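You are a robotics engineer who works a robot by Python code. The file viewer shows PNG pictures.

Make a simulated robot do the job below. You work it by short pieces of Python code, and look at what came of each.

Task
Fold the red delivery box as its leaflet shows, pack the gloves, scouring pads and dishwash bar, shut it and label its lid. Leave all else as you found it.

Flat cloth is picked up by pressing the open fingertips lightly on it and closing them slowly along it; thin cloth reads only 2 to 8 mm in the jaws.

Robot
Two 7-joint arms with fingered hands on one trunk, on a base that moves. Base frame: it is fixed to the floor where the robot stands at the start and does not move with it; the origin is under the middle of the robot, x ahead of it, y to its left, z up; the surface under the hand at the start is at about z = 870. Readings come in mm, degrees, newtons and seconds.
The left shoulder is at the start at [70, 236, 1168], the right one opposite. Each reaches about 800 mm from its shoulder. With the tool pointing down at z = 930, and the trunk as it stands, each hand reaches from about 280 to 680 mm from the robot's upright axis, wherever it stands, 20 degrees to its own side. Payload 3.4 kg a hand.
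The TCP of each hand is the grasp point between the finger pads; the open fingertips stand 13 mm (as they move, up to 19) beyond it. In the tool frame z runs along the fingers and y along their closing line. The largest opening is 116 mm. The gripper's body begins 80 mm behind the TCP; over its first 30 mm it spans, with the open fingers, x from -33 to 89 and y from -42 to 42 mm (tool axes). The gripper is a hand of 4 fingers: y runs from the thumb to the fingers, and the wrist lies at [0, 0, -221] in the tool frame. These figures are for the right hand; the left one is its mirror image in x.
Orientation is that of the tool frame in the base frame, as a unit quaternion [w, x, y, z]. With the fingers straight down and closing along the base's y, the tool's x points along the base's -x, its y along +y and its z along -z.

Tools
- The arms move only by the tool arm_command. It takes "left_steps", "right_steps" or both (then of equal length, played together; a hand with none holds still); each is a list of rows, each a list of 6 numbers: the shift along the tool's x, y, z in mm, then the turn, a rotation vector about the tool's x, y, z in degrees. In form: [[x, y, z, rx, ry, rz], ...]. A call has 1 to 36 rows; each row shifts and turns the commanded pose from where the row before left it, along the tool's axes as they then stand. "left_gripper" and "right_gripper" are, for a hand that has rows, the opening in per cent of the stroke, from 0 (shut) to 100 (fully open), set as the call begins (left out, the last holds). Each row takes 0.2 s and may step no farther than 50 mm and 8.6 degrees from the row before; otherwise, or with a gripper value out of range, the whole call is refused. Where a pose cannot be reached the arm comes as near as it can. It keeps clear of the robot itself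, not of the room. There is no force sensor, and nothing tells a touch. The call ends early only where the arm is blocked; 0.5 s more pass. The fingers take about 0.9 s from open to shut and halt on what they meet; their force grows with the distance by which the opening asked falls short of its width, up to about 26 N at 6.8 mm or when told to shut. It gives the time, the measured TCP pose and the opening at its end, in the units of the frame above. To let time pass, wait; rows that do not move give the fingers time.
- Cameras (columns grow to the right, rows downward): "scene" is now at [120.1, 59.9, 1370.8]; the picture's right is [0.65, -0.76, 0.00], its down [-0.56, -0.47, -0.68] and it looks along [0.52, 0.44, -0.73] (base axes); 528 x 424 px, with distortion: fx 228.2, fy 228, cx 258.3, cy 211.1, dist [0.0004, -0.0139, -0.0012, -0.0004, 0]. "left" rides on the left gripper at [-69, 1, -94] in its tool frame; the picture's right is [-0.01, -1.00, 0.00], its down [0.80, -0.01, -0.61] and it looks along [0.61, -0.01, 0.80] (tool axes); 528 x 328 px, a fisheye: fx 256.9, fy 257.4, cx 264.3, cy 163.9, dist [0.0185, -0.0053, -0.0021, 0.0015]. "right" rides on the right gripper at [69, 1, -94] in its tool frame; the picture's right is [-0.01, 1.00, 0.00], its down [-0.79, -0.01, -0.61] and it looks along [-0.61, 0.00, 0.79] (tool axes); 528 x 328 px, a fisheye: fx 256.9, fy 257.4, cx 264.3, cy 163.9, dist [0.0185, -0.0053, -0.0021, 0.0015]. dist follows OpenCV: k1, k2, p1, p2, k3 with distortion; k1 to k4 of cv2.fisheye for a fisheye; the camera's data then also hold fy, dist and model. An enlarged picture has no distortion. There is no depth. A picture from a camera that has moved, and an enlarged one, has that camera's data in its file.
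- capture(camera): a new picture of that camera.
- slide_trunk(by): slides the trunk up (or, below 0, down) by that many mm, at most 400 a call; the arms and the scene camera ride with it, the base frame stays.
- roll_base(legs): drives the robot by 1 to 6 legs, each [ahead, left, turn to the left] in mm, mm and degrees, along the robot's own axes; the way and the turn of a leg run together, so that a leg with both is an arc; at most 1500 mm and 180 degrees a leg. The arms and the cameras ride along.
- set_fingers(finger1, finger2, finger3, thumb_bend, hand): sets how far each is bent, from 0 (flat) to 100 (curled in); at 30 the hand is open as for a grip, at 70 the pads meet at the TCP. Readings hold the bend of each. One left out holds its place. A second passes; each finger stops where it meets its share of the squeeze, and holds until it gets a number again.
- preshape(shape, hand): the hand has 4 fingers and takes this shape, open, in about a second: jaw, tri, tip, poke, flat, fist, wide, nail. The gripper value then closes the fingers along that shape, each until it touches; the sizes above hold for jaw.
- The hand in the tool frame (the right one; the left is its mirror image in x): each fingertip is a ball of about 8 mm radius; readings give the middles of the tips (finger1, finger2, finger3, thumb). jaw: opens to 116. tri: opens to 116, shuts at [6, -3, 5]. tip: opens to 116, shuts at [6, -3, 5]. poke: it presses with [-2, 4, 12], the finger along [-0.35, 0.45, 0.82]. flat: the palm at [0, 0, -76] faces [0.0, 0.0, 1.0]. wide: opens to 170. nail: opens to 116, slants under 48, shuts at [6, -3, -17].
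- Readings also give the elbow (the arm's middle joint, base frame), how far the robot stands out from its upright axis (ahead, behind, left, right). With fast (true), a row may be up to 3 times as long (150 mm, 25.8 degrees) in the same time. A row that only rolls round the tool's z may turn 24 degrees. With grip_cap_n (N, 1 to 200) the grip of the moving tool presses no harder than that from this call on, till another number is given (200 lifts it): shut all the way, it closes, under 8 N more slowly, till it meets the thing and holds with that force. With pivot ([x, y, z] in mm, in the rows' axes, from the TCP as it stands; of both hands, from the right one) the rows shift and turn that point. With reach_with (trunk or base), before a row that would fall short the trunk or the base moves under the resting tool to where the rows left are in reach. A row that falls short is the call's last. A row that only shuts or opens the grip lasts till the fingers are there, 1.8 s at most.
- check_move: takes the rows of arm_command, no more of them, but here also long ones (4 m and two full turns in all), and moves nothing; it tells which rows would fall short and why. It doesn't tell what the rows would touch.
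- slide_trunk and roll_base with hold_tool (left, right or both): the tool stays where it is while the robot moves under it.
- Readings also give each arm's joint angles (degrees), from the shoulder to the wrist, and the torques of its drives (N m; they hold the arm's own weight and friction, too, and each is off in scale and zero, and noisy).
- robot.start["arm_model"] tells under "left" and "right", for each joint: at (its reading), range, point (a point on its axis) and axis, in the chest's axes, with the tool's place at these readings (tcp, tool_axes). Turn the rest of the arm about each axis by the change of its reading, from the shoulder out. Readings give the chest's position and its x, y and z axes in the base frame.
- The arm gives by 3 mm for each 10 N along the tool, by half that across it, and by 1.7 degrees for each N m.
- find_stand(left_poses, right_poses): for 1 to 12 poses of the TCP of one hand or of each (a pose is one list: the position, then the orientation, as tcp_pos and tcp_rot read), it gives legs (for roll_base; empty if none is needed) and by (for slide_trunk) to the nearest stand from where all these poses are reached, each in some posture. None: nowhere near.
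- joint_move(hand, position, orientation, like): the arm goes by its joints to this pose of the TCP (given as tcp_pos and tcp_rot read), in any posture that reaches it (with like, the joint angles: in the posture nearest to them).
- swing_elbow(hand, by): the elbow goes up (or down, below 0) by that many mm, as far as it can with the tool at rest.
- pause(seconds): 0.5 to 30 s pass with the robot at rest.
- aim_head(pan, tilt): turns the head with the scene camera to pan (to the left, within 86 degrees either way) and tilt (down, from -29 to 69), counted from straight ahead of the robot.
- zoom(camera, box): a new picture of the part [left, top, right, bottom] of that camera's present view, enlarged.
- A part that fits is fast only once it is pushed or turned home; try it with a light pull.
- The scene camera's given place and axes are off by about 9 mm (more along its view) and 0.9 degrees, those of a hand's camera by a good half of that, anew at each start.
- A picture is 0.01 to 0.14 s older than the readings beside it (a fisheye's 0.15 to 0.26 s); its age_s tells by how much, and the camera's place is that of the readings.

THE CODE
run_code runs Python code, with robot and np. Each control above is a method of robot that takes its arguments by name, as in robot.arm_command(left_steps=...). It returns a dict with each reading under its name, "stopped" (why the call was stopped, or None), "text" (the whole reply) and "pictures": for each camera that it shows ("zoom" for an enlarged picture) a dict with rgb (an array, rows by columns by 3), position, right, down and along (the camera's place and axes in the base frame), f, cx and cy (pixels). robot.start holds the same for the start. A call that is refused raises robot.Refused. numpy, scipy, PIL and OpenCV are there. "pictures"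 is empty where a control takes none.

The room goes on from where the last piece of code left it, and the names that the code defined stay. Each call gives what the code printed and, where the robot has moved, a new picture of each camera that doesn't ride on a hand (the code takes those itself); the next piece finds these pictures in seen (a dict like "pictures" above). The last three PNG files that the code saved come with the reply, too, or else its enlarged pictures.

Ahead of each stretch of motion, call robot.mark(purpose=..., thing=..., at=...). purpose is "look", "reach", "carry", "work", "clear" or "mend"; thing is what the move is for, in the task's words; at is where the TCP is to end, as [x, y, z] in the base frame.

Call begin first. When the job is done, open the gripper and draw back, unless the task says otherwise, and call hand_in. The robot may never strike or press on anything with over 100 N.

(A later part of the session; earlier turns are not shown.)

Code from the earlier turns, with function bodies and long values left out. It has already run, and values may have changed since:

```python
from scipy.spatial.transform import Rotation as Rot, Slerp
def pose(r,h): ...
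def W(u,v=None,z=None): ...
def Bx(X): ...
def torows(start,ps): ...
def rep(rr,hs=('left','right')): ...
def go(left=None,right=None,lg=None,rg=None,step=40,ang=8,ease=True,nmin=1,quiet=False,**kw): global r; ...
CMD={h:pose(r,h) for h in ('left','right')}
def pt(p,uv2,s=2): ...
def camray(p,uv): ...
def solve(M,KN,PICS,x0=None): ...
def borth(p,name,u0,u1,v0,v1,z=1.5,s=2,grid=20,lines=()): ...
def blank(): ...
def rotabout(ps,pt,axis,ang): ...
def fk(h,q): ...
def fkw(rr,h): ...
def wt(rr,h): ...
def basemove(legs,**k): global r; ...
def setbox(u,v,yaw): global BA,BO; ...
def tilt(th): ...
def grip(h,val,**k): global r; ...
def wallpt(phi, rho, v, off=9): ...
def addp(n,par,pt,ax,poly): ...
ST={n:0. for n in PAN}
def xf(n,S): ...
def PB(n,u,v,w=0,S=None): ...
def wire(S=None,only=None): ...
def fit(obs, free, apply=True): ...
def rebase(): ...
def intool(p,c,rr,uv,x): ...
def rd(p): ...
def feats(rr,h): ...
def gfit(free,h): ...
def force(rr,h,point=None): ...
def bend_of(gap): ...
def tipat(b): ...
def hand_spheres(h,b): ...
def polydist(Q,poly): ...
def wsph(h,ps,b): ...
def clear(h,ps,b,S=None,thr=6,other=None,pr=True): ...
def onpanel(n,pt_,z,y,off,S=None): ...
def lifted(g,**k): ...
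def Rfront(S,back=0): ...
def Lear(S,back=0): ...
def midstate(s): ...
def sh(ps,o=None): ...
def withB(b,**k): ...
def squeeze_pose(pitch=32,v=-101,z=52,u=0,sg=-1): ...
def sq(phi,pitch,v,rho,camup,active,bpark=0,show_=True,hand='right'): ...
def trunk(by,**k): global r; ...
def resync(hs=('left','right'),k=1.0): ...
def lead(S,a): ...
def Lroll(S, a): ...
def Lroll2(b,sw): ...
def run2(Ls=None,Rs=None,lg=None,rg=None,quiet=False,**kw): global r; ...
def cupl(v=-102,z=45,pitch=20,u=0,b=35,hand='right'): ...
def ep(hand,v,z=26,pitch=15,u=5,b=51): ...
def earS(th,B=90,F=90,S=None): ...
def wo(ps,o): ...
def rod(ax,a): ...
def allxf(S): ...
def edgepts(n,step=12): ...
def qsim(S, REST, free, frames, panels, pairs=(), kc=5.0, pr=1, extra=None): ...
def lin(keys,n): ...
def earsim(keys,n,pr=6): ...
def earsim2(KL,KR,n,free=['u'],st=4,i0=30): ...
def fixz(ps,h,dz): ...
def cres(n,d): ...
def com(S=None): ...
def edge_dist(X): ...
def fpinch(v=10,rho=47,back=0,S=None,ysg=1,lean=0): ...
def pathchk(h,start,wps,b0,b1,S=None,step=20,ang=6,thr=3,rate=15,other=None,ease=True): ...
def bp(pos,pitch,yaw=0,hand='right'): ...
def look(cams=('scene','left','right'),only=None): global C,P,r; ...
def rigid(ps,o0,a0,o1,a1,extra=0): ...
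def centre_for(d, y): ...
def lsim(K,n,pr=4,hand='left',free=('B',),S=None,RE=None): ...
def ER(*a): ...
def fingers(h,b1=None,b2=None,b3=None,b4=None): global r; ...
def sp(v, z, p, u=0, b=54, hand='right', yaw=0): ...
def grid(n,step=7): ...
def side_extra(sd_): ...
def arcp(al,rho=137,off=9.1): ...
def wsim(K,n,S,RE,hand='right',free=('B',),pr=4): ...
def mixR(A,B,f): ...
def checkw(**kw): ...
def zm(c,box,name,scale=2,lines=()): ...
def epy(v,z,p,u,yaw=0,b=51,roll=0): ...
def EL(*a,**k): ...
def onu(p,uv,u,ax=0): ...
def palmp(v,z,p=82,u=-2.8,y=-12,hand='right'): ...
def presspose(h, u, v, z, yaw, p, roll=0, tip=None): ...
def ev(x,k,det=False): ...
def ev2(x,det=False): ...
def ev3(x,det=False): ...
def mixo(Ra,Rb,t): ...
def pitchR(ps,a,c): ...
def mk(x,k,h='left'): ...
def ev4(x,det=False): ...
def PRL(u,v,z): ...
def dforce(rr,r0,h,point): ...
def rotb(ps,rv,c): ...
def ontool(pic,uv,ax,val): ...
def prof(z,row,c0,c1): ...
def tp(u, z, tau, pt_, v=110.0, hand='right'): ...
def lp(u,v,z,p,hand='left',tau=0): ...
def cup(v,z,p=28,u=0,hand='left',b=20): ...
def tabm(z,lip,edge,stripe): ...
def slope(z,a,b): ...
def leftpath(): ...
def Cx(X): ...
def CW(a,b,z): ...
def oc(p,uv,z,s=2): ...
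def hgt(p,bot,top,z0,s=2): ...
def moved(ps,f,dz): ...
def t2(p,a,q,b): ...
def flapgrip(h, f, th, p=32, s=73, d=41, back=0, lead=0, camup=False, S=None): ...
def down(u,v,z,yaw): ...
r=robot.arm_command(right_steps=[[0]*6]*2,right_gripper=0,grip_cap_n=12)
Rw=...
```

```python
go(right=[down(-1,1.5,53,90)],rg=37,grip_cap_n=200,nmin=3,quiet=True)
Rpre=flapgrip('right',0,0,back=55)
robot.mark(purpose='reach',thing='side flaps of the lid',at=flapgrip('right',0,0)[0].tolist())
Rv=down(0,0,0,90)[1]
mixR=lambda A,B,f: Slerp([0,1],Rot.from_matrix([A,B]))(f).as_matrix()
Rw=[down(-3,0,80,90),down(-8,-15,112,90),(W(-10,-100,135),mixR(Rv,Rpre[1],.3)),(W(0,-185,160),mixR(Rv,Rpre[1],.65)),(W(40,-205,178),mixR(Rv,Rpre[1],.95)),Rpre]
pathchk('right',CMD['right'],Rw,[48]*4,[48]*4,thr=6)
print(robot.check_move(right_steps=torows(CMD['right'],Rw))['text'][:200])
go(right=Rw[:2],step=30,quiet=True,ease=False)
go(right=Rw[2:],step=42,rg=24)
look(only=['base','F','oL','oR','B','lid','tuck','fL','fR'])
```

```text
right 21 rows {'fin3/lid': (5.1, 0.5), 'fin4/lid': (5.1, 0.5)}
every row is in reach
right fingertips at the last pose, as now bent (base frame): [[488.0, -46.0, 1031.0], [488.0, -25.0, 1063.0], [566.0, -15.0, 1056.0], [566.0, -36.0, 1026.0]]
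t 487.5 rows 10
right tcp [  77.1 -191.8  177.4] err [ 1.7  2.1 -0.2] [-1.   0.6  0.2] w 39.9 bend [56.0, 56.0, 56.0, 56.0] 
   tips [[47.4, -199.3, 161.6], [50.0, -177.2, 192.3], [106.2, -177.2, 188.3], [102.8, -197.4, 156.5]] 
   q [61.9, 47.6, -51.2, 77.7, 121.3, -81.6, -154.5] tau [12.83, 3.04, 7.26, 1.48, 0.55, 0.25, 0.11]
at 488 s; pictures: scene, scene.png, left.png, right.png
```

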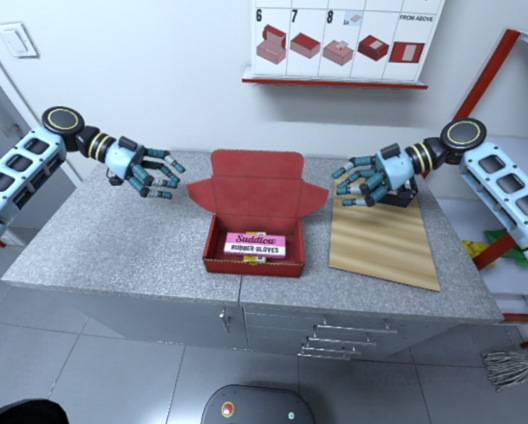

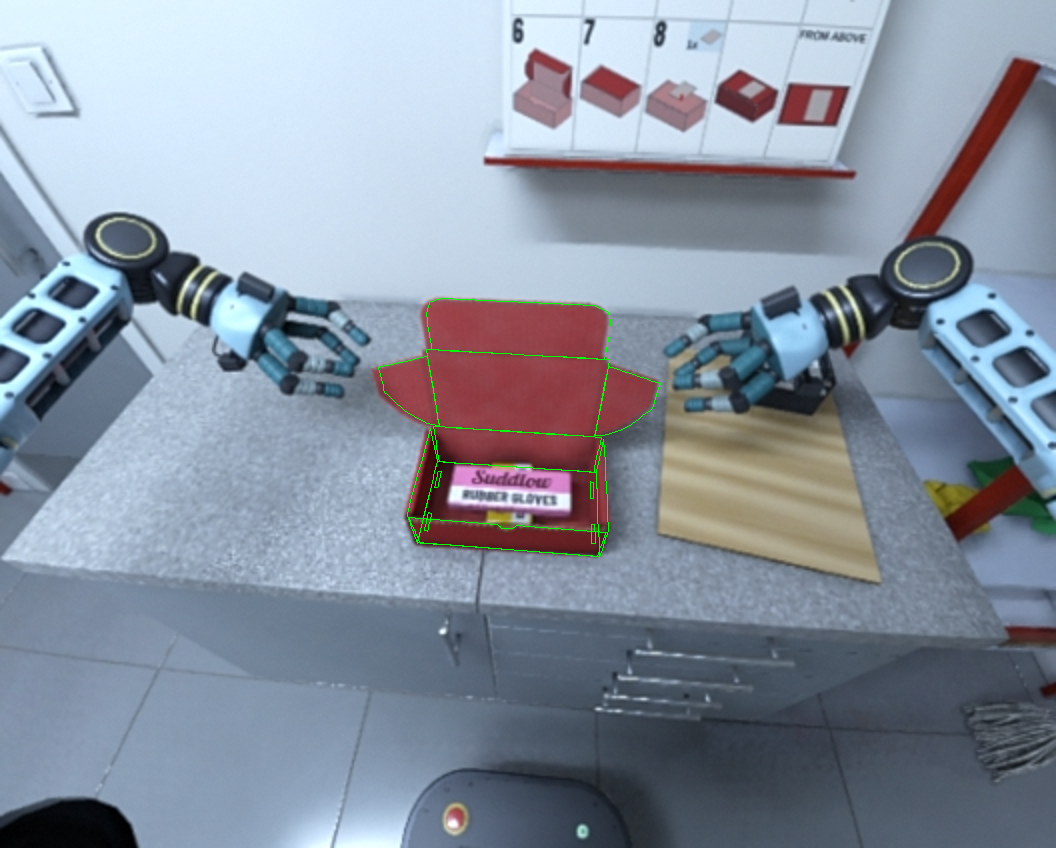

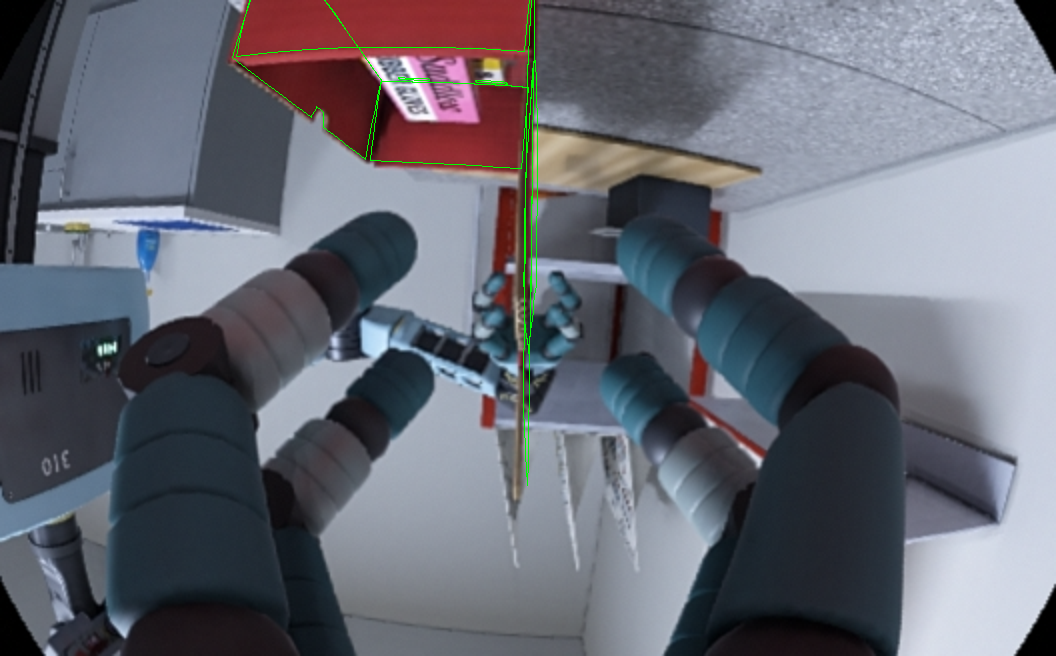

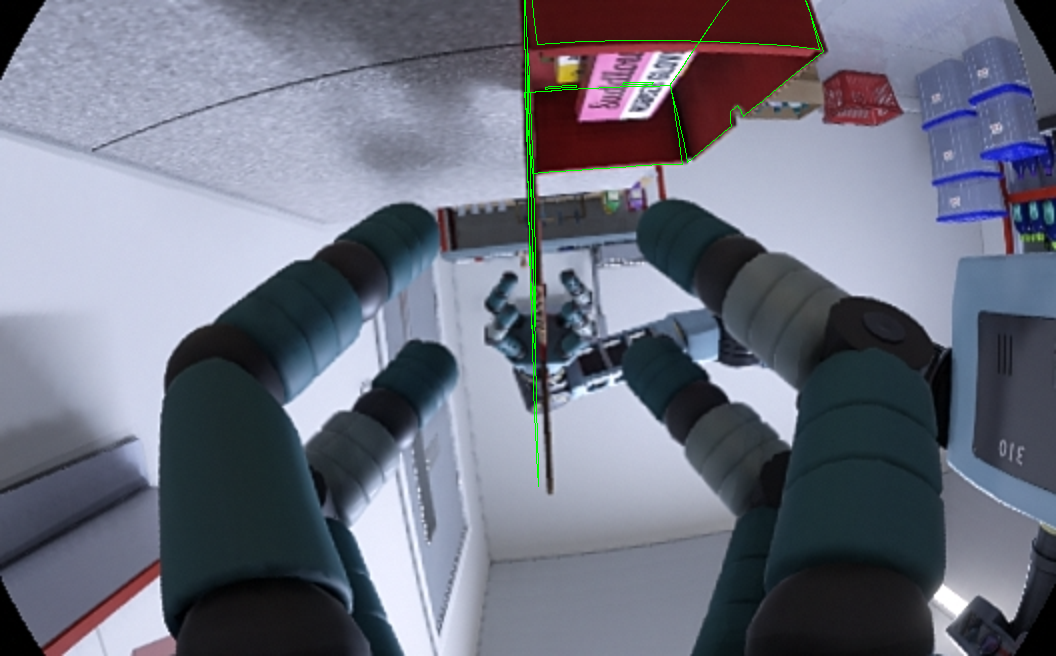

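```python
zs=zm('scene',[176,140,340,286],'z1.png',lines=wire(only=['base','F','oL','oR','B','lid','tuck','fL','fR']))
zl=zm('left',[110,0,330,260],'z2.png',lines=wire(only=['F','oL','oR','B','lid','tuck','fL']))
zr=zm('right',[200,0,420,260],'z3.png',lines=wire(only=['F','oL','oR','B','lid','tuck','fR']))
```

```text
at 488 s; pictures: z1.png, z2.png, z3.png
```

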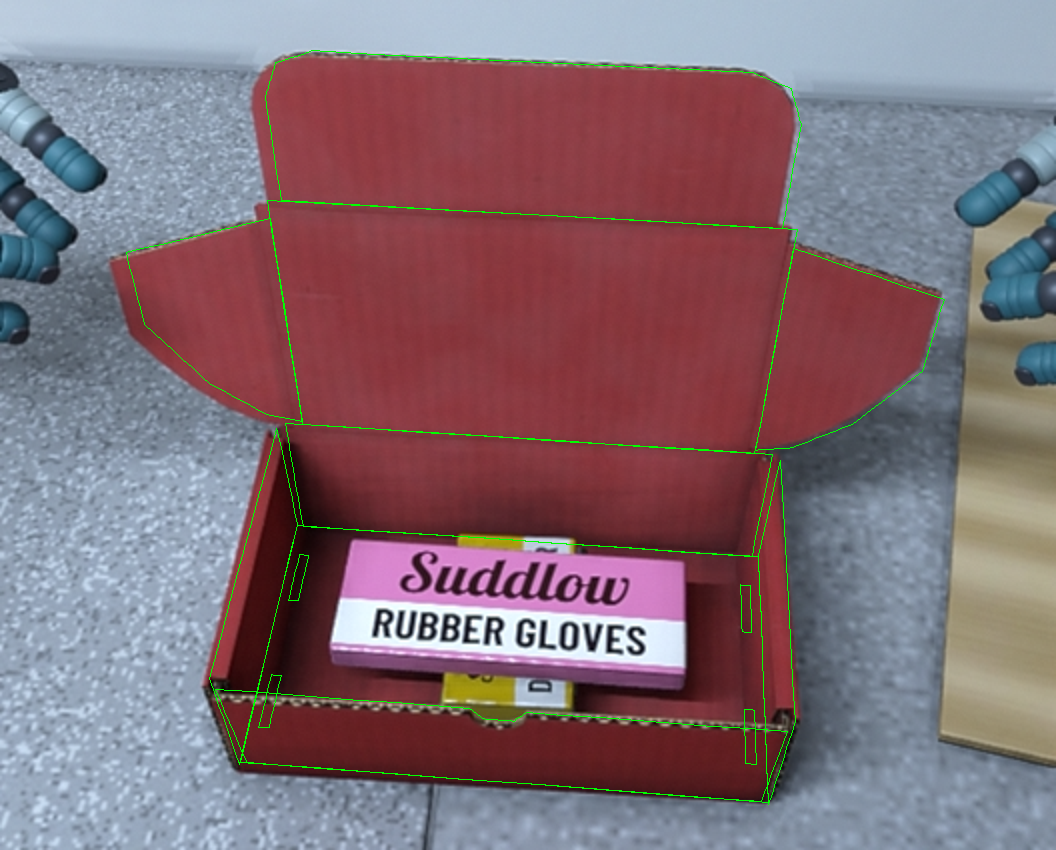

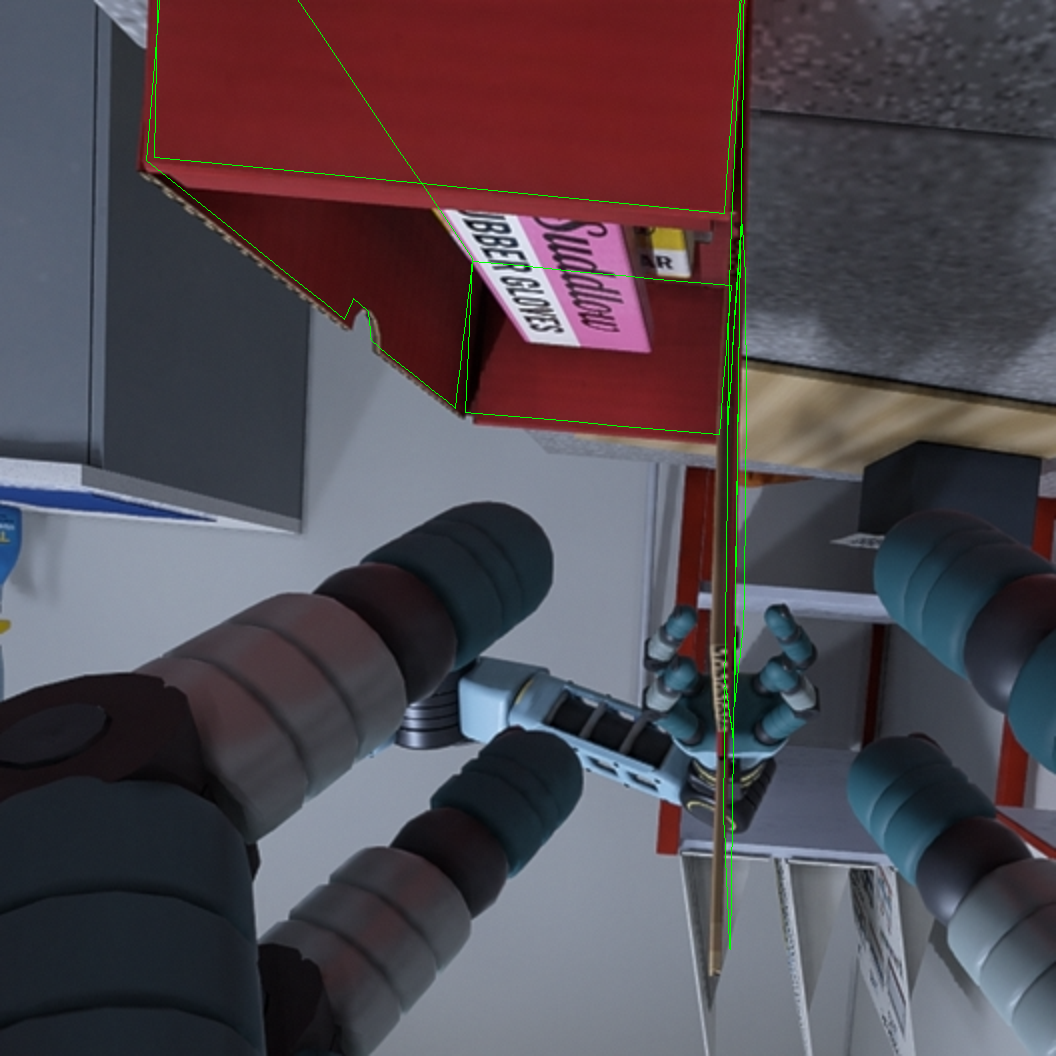

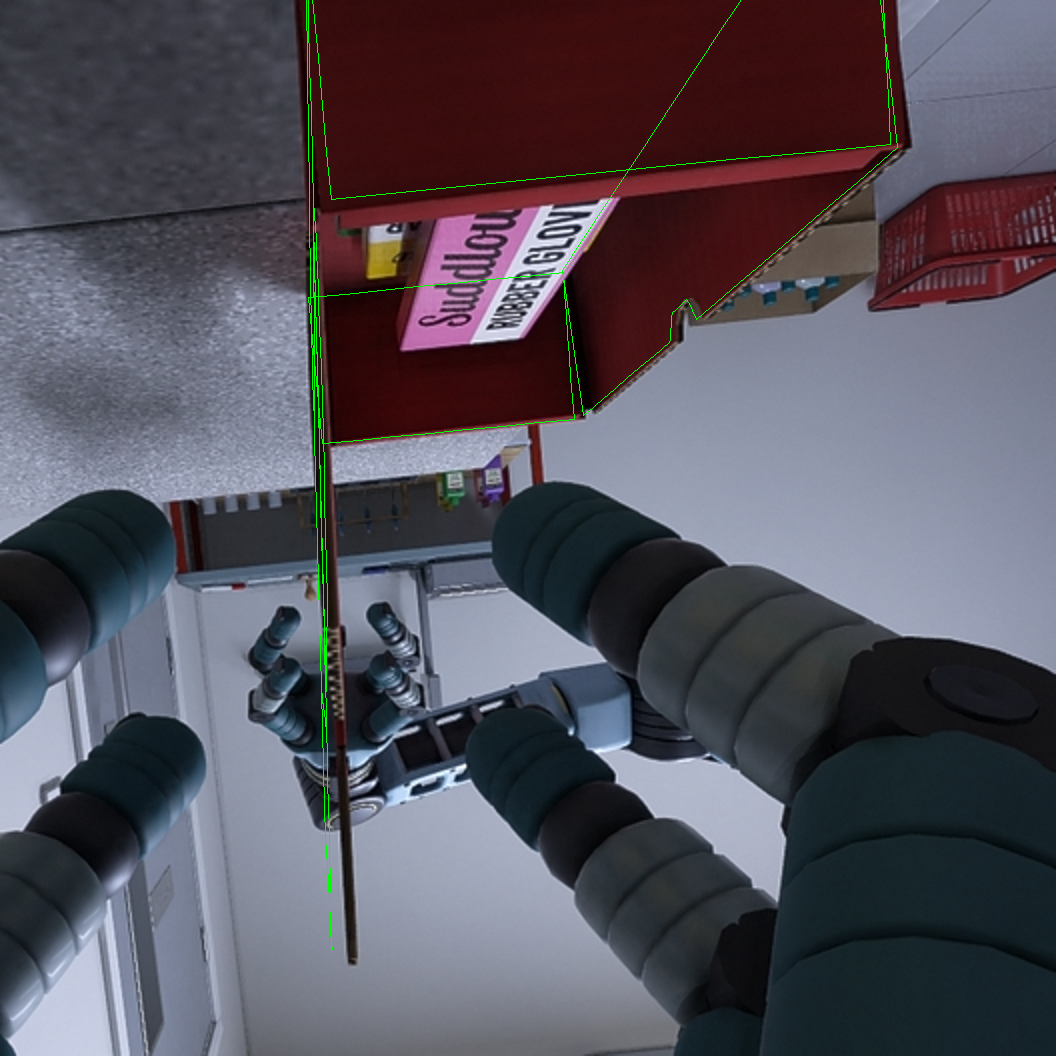

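```python
obs=[(zs,(258,204),2,'lid',259,102),(zs,(790,228),2,'lid',259,-102),(zs,(111,262),2,'fL',229,164),(zs,(130,335),2,'fL',190,164),(zs,(941,294),2,'fR',229,-164),(zs,(924,370),2,'fR',190,-164),
 (zs,(237,771),2,'base',-64,114),(zs,(770,801),2,'base',-64,-114),(zs,(210,697),2,'F',-135,110),(zs,(793,729),2,'F',-135,-110),
 (zl,(142,174),2,'F',-135,110),(zl,(461,414),2,'F',-135,-110),(zl,(715,975),2,'tuck',321,88),(zl,(717,650),2,'fL',229,164),
 (zr,(907,148),2,'F',-135,-110),(zr,(593,412),2,'F',-135,110),(zr,(352,965),2,'tuck',321,-88),(zr,(336,632),2,'fR',229,-164)]
fit(obs,['u','v','yaw','F','B','lid'])
rebase(); print({k:round(float(v),1) for k,v in ST.items()})
rep(r)
print('flap centres',PB('fL',208,143),PB('fR',208,-143))
print(Bx(flapgrip('left',0,0,back=55)[0]),Bx(flapgrip('right',0,0,back=55)[0]))
```

```text
{'u': -0.8, 'v': 0.5, 'yaw': 1.1, 'F': 85.6, 'B': 87.2, 'lid': -0.7} res [1.5 1.2 2.1 2.6 1.9 2.7 0.4 0.8 1.7 1.5 2.8 3.1 5.9 4.8 2.3 1.3 5.4 5.8]
box [425.7 146.6] 8.4 counter edge u at v=-230,0,230: [-133.5, -129.4, -125.3]
{'base': 0.0, 'F': 85.6, 'B': 87.2, 'lid': -0.7, 'tuck': 0.0, 'eFL': 90.0, 'eBL': 90.0, 'oL': 90.0, 'sL': 90.0, 'iL': 90.0, 'fL': 0.0, 'eFR': 90.0, 'eBR': 90.0, 'oR': 90.0, 'sR': 90.0, 'iR': 90.0, 'fR': 0.0, 'u': 0.0, 'v': 0.0, 'yaw': 0.0, 'z': 0.0, 'pitch': 0.0, 'roll': 0.0}
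left tcp [ 71.9 193.9 177.6] err [-8.   2.1  0. ] [ 0.1 -0.2  1. ] w 39.6 bend [56.0, 56.0, 56.0, 56.0] 
   tips [[42.8, 200.1, 160.5], [44.3, 179.9, 192.5], [101.9, 179.0, 188.7], [98.2, 199.8, 156.5]] 
   q [59.8, 55.5, -48.7, 73.4, 126.3, -87.9, -162.9] tau [8.92, 4.28, 5.53, 2.47, 0.47, 0.03, 0.03]
right tcp [  74.1 -193.8  177.4] err [ 1.8  2.1 -0.2] [-1.   0.6  0.2] w 39.9 bend [56.0, 56.0, 56.0, 56.0] 
   tips [[44.3, -200.7, 161.6], [47.2, -178.7, 192.3], [103.5, -179.7, 188.3], [99.7, -199.9, 156.5]] 
   q [61.9, 47.6, -51.2, 77.7, 121.3, -81.6, -154.5] tau [12.83, 3.04, 7.26, 1.48, 0.55, 0.25, 0.11]
flap centres [ 70.9934302  143.         145.97671216] [  70.9934302  -143.          145.97671216]
[ 71.64383263 193.88288577 177.78372318] [  71.64383263 -193.88288577  177.78372318]
at 488 s; pictures: none, as the robot has not moved
```

```python
print(t2(zs,(111,262),zl,(717,650)),t2(zs,(941,294),zr,(336,632)),PB('fL',229,164))
def err(h):
    p,R=pose(r,h); return p-CMD[h][0], R@CMD[h][1].T
def comp(h,ps,e=None):
    e=err(h) if e is None else e; return (ps[0]-e[0],e[1].T@ps[1])
T={h:[comp(h,flapgrip(h,0,0))] for h in ('left','right')}
go(left=T['left'],right=T['right'],step=16,lg=14,rg=14)
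look(only=['F','oL','oR','B','lid','tuck','fL','fR'])
```

```text
(array([ 72.7, 165.7, 169.6]), 4.7) (array([  70.5, -163.5,  172. ]), 1.6) [ 72.28024718 164.         166.93724894]
t 490.1 rows 5
left tcp [ 71.1 148.5 148.4] err [-7.1  3.3 -0.2] [ 0.  -0.1  0.6] w 24.1 bend [62.0, 62.0, 62.0, 62.0] 
   tips [[49.8, 155.5, 131.5], [52.7, 134.4, 163.2], [91.7, 134.9, 160.9], [90.7, 154.3, 128.1]] 
   q [55.6, 53.1, -49.3, 79.0, 123.8, -80.1, -161.8] tau [8.71, 5.02, 6.05, 2.62, 0.56, 0.09, 0.06]
right tcp [  71.  -148.4  146.3] err [ 2.5  0.9 -2.5] [-1.2  0.7  0.1] w 23.5 bend [62.0, 62.0, 62.0, 62.0] 
   tips [[50.5, -155.4, 128.8], [51.2, -134.3, 161.0], [91.9, -135.4, 159.1], [90.0, -153.7, 127.2]] 
   q [59.1, 44.6, -54.3, 80.8, 119.4, -74.0, -155.6] tau [12.92, 2.75, 7.67, 1.98, 0.55, 0.38, 0.16]
at 490 s; pictures: scene, scene.png, left.png, right.png
```

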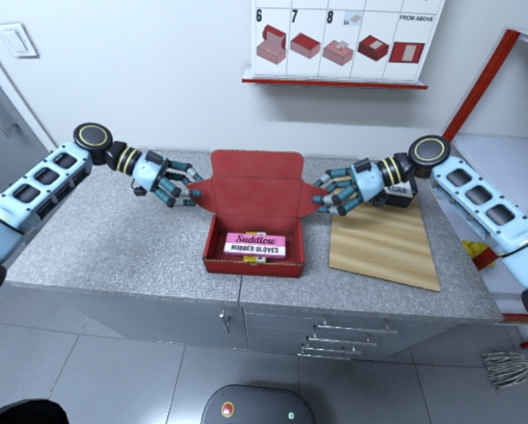

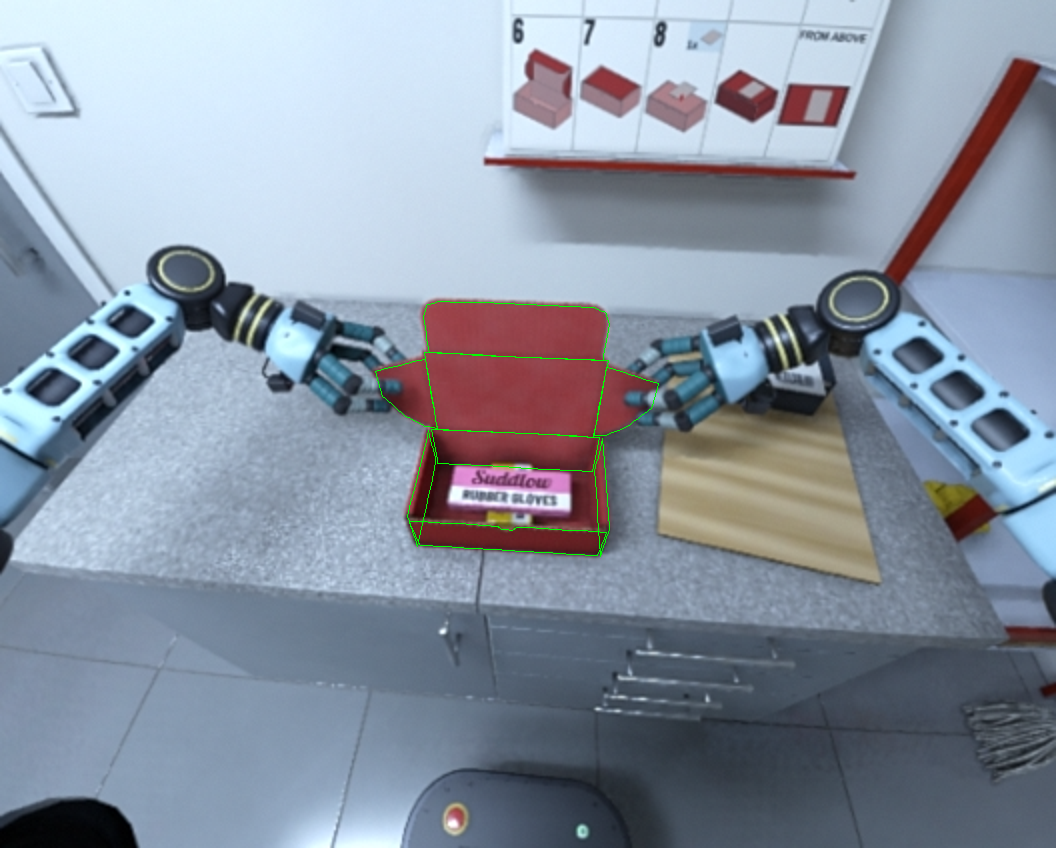

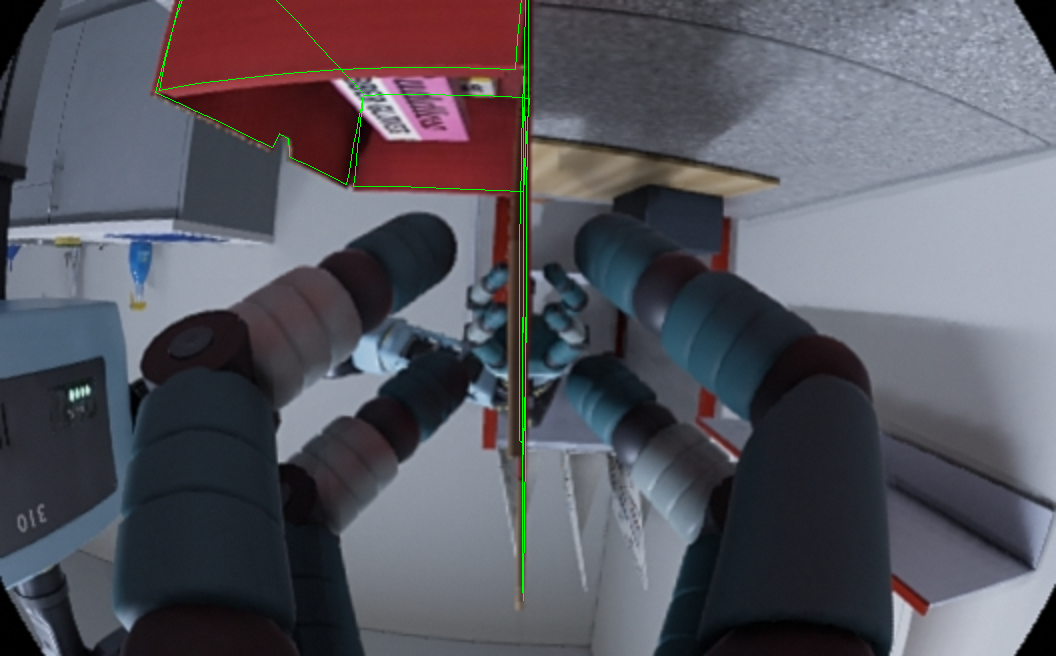

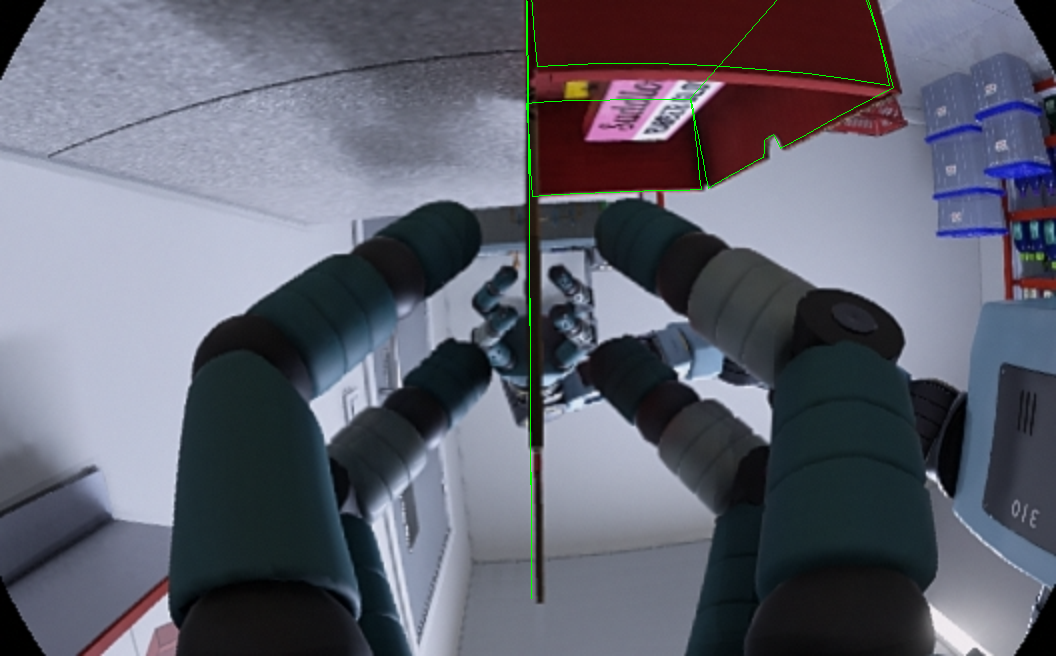

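```python
G=dict(s=74,d=39.5)
T={h:[comp(h,flapgrip(h,0,0,**G))] for h in ('left','right')}
go(left=T['left'],right=T['right'],lg=0,rg=0,grip_cap_n=200,nmin=4)
robot.mark(purpose='work',thing='side flaps of the lid',at=flapgrip('right',90,0,**G)[0].tolist())
T={h:[comp(h,flapgrip(h,f,0,lead=min(4,f/3),**G)) for f in np.linspace(6,48,8)] for h in ('left','right')}
print(robot.check_move(left_steps=torows(CMD['left'],T['left']),right_steps=torows(CMD['right'],T['right']))['text'][:100])
go(left=T['left'],right=T['right'],ang=6)
ST.update(fL=48,fR=48)
look(only=['F','oL','oR','B','lid','tuck','fL','fR'])
for h in ('left','right'): print(h,Bx(flapgrip(h,48,0,lead=4,**G)[0]).round(1))
```

```text
t 491.9 rows 4
left tcp [ 70.8 145.  149.6] err [-6.5  2.5 -0.3] [-0.2 -0.2  0.8] w 0.2 bend [70.0, 71.0, 71.0, 70.0] 
   tips [[61.7, 152.0, 132.5], [64.5, 132.2, 163.9], [75.7, 130.9, 163.2], [74.6, 151.8, 131.4]] 
   q [55.4, 53.1, -49.2, 79.8, 123.6, -79.3, -161.1] tau [8.9, 5.49, 6.51, 2.91, 0.61, 0.15, 0.08]
right tcp [  70.7 -144.4  149.6] err [ 2.9  2.2 -2.6] [-0.9  0.4  0. ] w 0.0 bend [70.0, 71.0, 71.0, 71.0] 
   tips [[61.7, -151.5, 132.0], [64.0, -130.9, 164.6], [76.2, -130.7, 163.3], [74.7, -150.9, 131.5]] 
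   q [58.8, 44.7, -53.9, 81.7, 119.5, -73.4, -155.4] tau [12.25, 3.55, 8.0, 2.11, 0.7, 0.35, 0.16]
every row is in reach
left fingertips at the last pose, as now bent (base frame): [[433.0, 278.0, 10
t 494.7 rows 11
left tcp [ 36.2 131.  151.3] err [-7.9  2.4 -0.3] [ 0.3 -0.6  0.7] w 0.2 bend [71.0, 70.0, 71.0, 70.0] 
   tips [[26.4, 129.6, 133.5], [42.5, 117.4, 164.9], [50.5, 125.4, 164.4], [32.9, 139.0, 133.5]] 
   q [46.2, 79.5, -54.8, 132.5, 60.5, -35.2, -66.0] tau [6.1, 6.17, 5.85, 0.51, -0.18, 0.21, 0.12]
right tcp [  36.9 -130.4  151.2] err [ 2.3  2.8 -2.7] [-1.2  0.5  0.4] w 0.0 bend [71.0, 70.0, 72.0, 71.0] 
   tips [[26.0, -130.2, 134.5], [43.8, -116.2, 165.4], [51.5, -125.6, 164.3], [33.9, -138.4, 133.5]] 
   q [53.2, 62.5, -61.1, 130.9, 48.7, -46.7, -56.1] tau [8.39, 4.01, 8.14, 0.46, -0.59, 0.33, 0.42]
left [ 37.6 131.  151.3]
right [  37.6 -131.   151.3]
at 495 s; pictures: scene, scene.png, left.png, right.png
```

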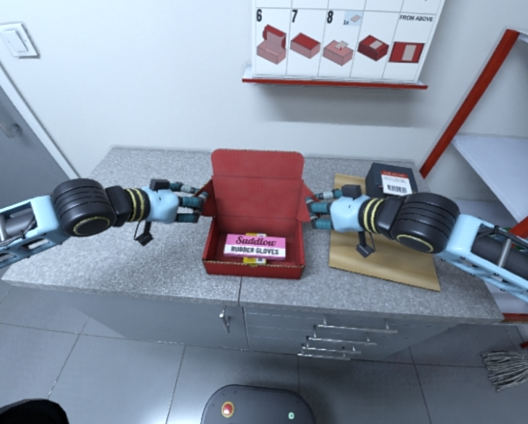

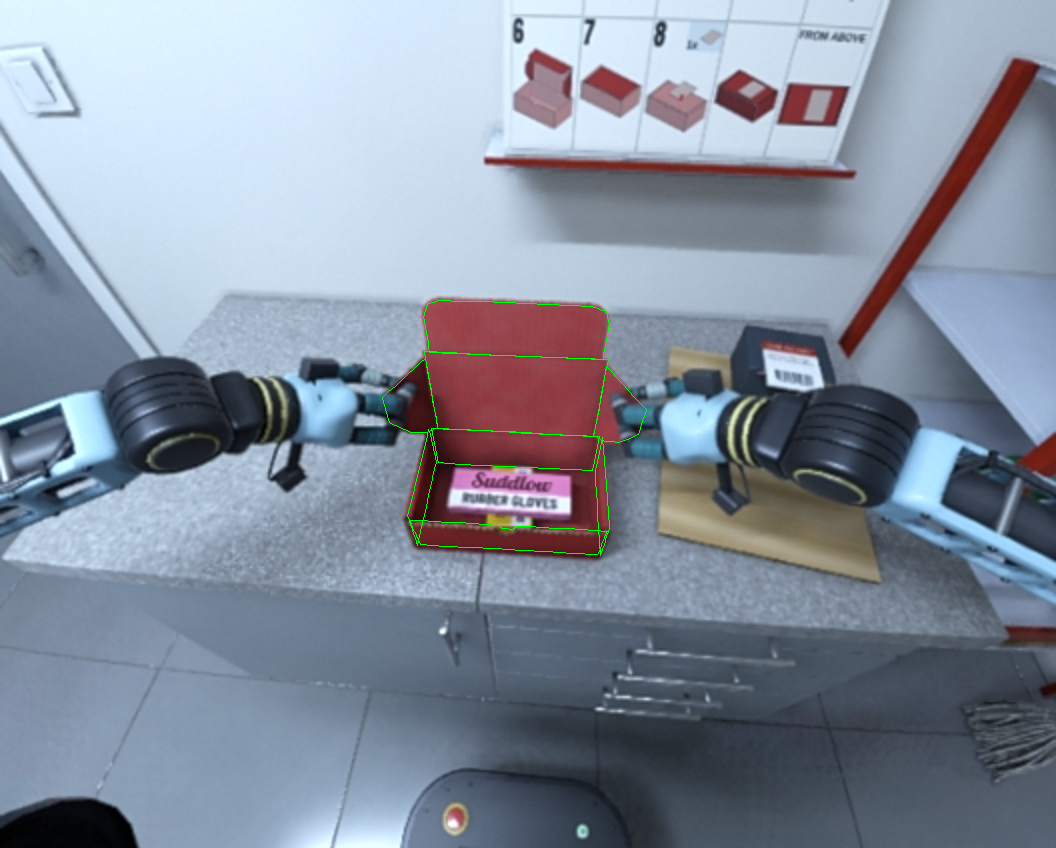

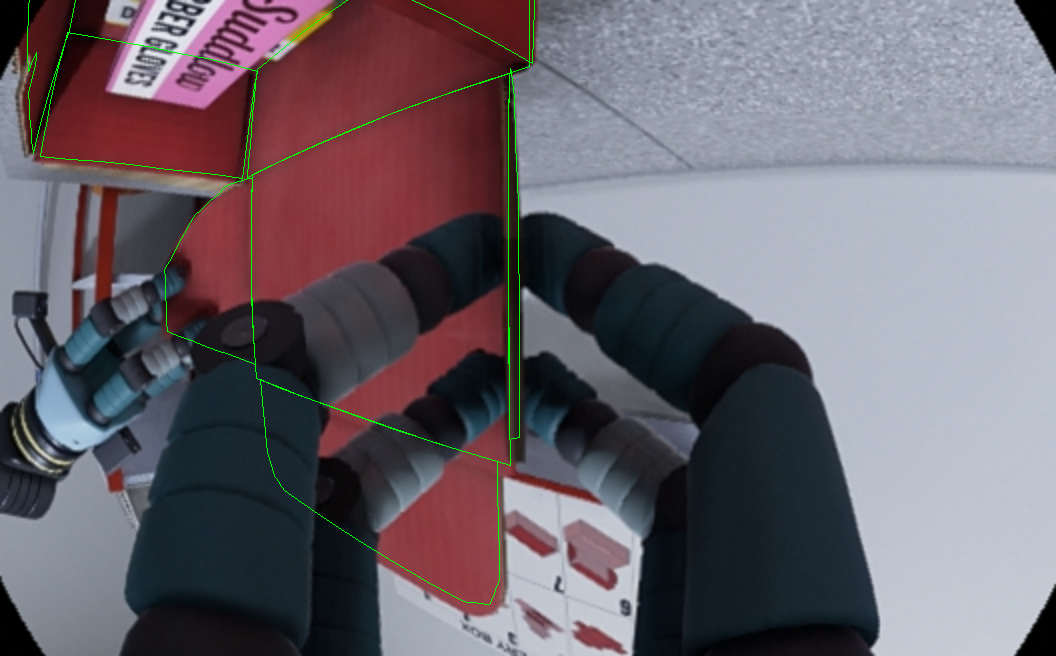

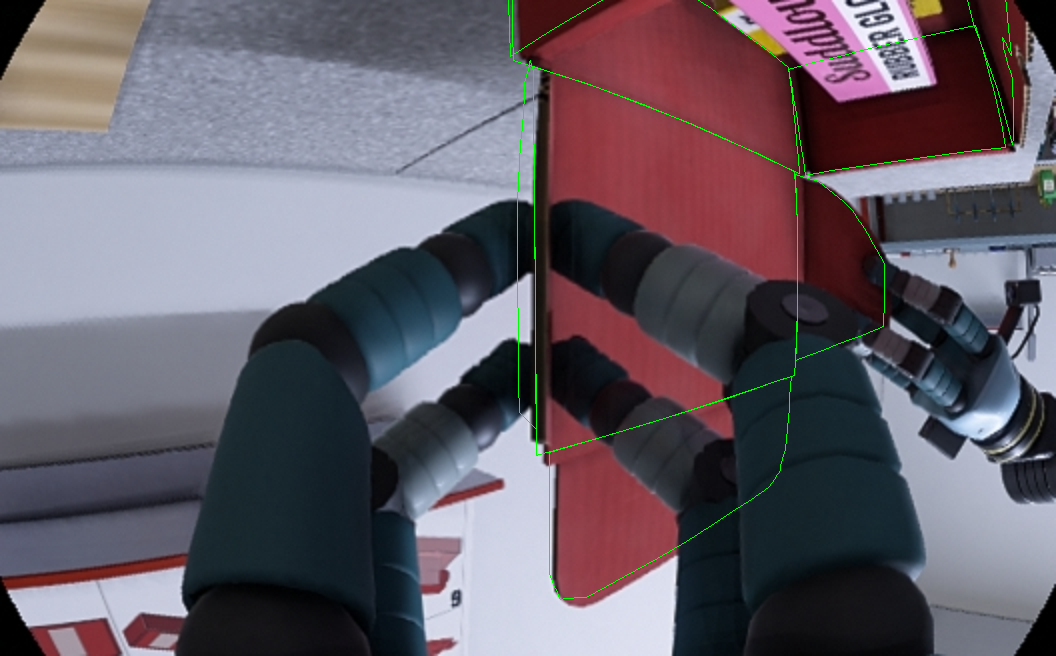

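```python
print(robot.start['arm_model']['left']['range'])
T={h:[comp(h,flapgrip(h,f,0,lead=2.5,**G)) for f in np.linspace(54,90,7)] for h in ('left','right')}
T2={h:T[h]+[comp(h,flapgrip(h,90,t,lead=2.5,**G)) for t in (8,16,24,32)] for h in T}
o=robot.check_move(left_steps=torows(CMD['left'],T2['left']),right_steps=torows(CMD['right'],T2['right']))['text']; print(o[:300])
if o.startswith('every'):
    go(left=T['left'],right=T['right'],ang=6)
    ST.update(fL=90,fR=90)
    look(only=['F','oL','oR','B','lid','tuck','fL','fR'])
    for h in ('left','right'): print(h,Bx(flapgrip(h,90,0,lead=2.5,**G)[0]).round(1),Bx(r[h+'_elbow']).round(0))
```

```text
[[-66.0, 170.0], [-23.0, 147.0], [-147.0, 147.0], [2.0, 144.0], [-164.0, 164.0], [-115.0, 115.0], [-172.0, 172.0]]
every row is in reach
left fingertips at the last pose, as now bent (base frame): [[408.0, 239.0, 970.0], [410.0, 240.0, 1008.0], [408.0, 252.0, 1008.0], [406.0, 250.0, 970.0]]
right fingertips at the last pose, as now bent (base frame): [[433.0, 50.0, 970.0], [436.0, 49.0, 1008.0], [437.0, 37.0, 10
t 496.9 rows 9
left tcp [ 27.8 101.8 151. ] err [-6.8  2.4 -1.1] [ 0.4 -0.4  0.6] w 0.2 bend [71.0, 70.0, 72.0, 70.0] 
   tips [[20.9, 94.8, 133.1], [43.0, 95.5, 164.0], [42.4, 106.6, 164.1], [19.8, 106.1, 133.4]] 
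   q [48.8, 46.4, -61.9, 138.5, 13.2, -96.0, -17.0] tau [7.58, 1.87, 5.27, 3.1, -0.83, 0.01, 0.26]
right tcp [  25.4 -103.8  151.4] err [ 1.1  0.8 -3.1] [-1.4  0.8  0.3] w 0.0 bend [71.0, 70.0, 71.0, 70.0] 
   tips [[17.3, -97.1, 134.2], [40.1, -97.0, 165.2], [39.8, -109.2, 164.5], [18.0, -109.2, 133.7]] 
   q [53.3, 29.3, -68.6, 130.0, 8.3, -102.9, -16.5] tau [8.93, 1.0, 5.85, 1.3, -0.49, -0.14, 0.34]
left [ 26.6 101.8 151.8] [-218.  382.  199.]
right [  26.6 -101.8  151.8] [-187. -382.  185.]
at 497 s; pictures: scene, scene.png, left.png, right.png
```

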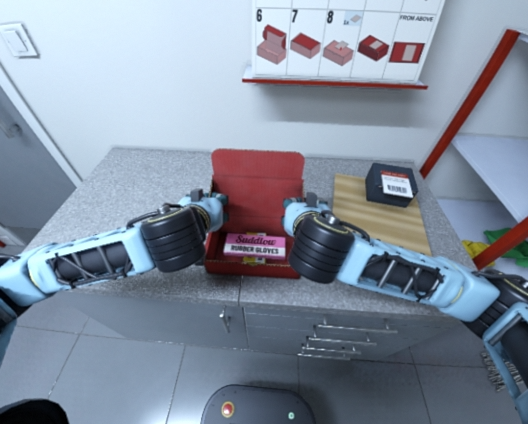

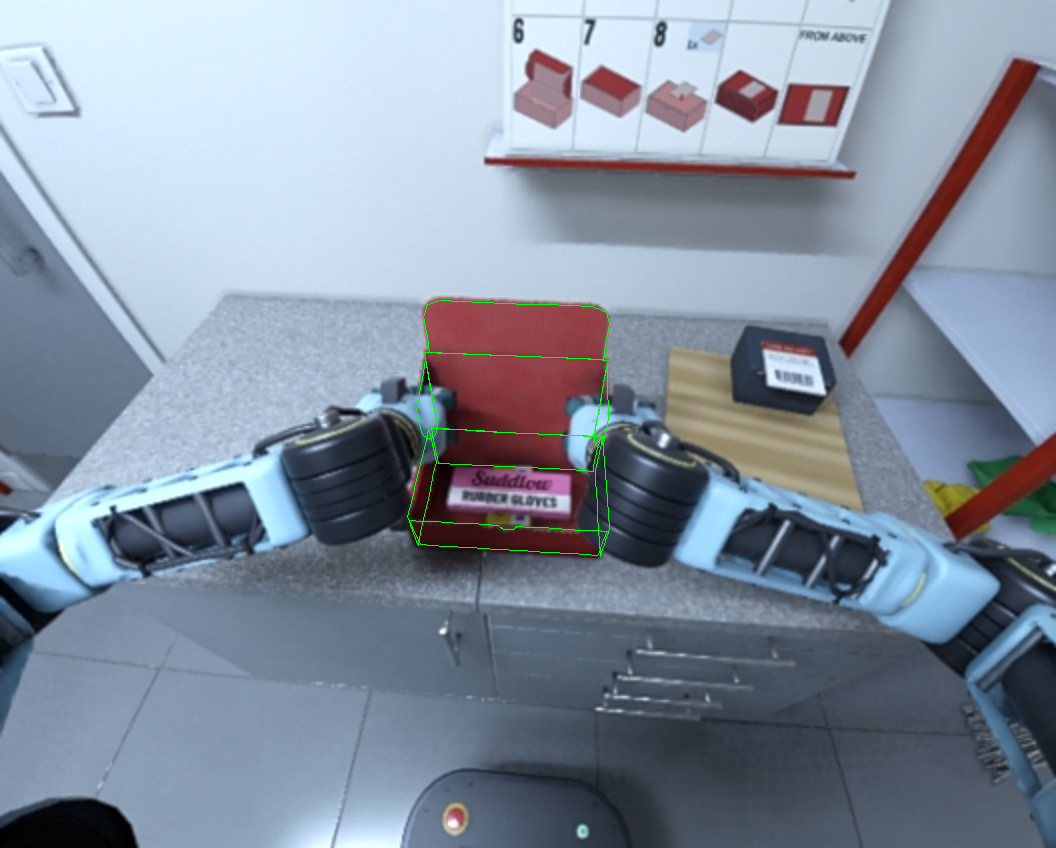

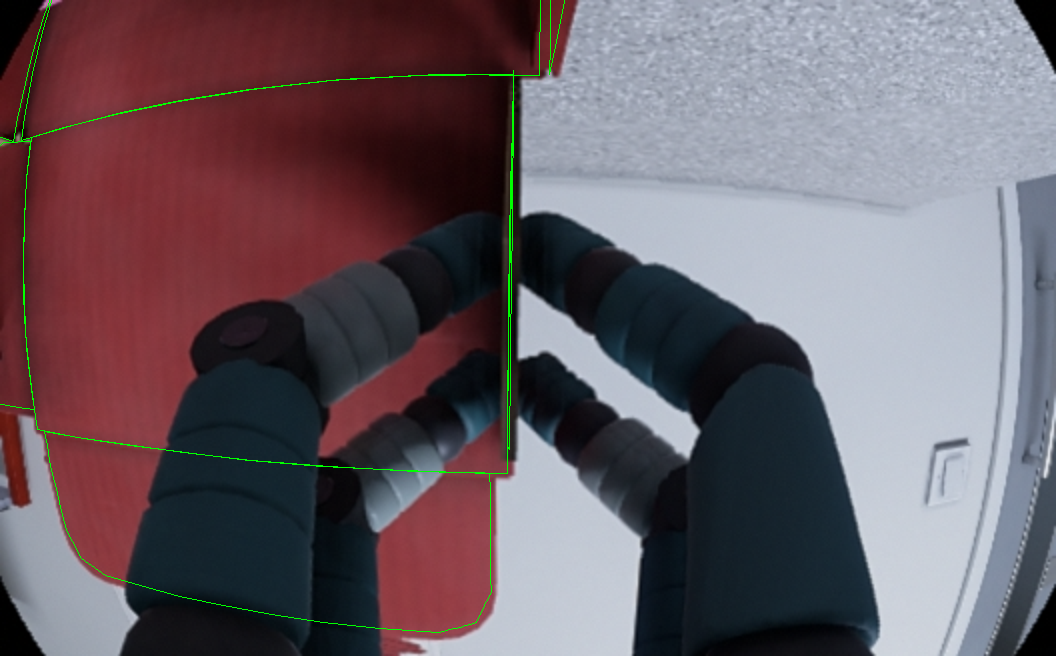

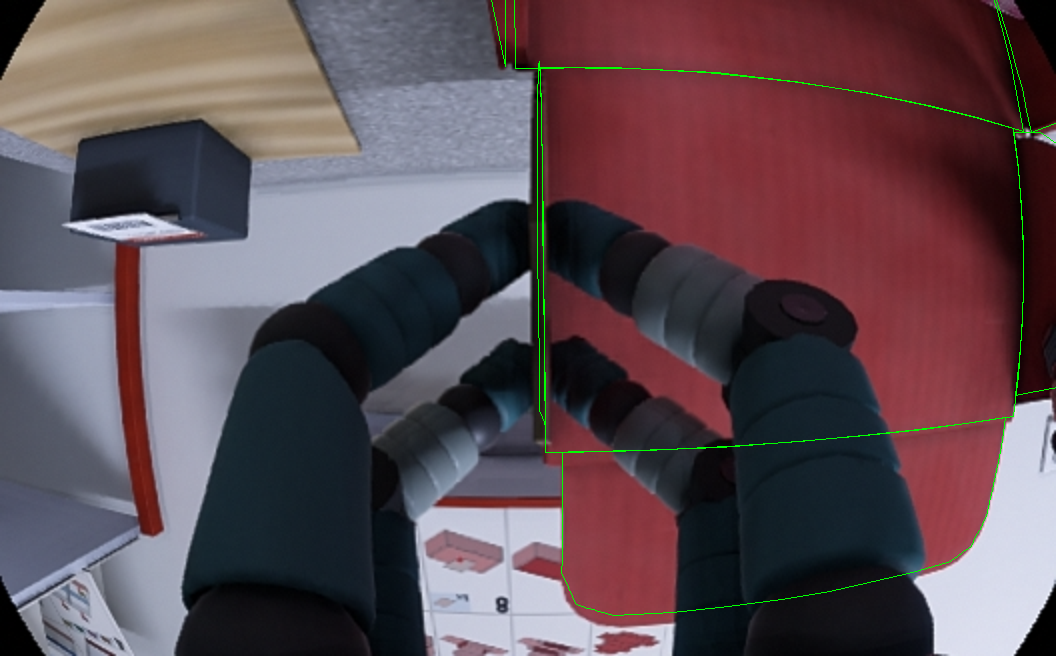

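```python
zl=zm('left',[215,0,315,110],'z1.png')
zr=zm('right',[215,0,315,110],'z2.png')
for z,n in ((zl,'L'),(zr,'R')): print(n,Bx(z['position']).round(1))
```

```text
L [-82.1 101.  144.3]
R [-87.3 -99.3 152. ]
at 497 s; pictures: z1.png, z2.png
```

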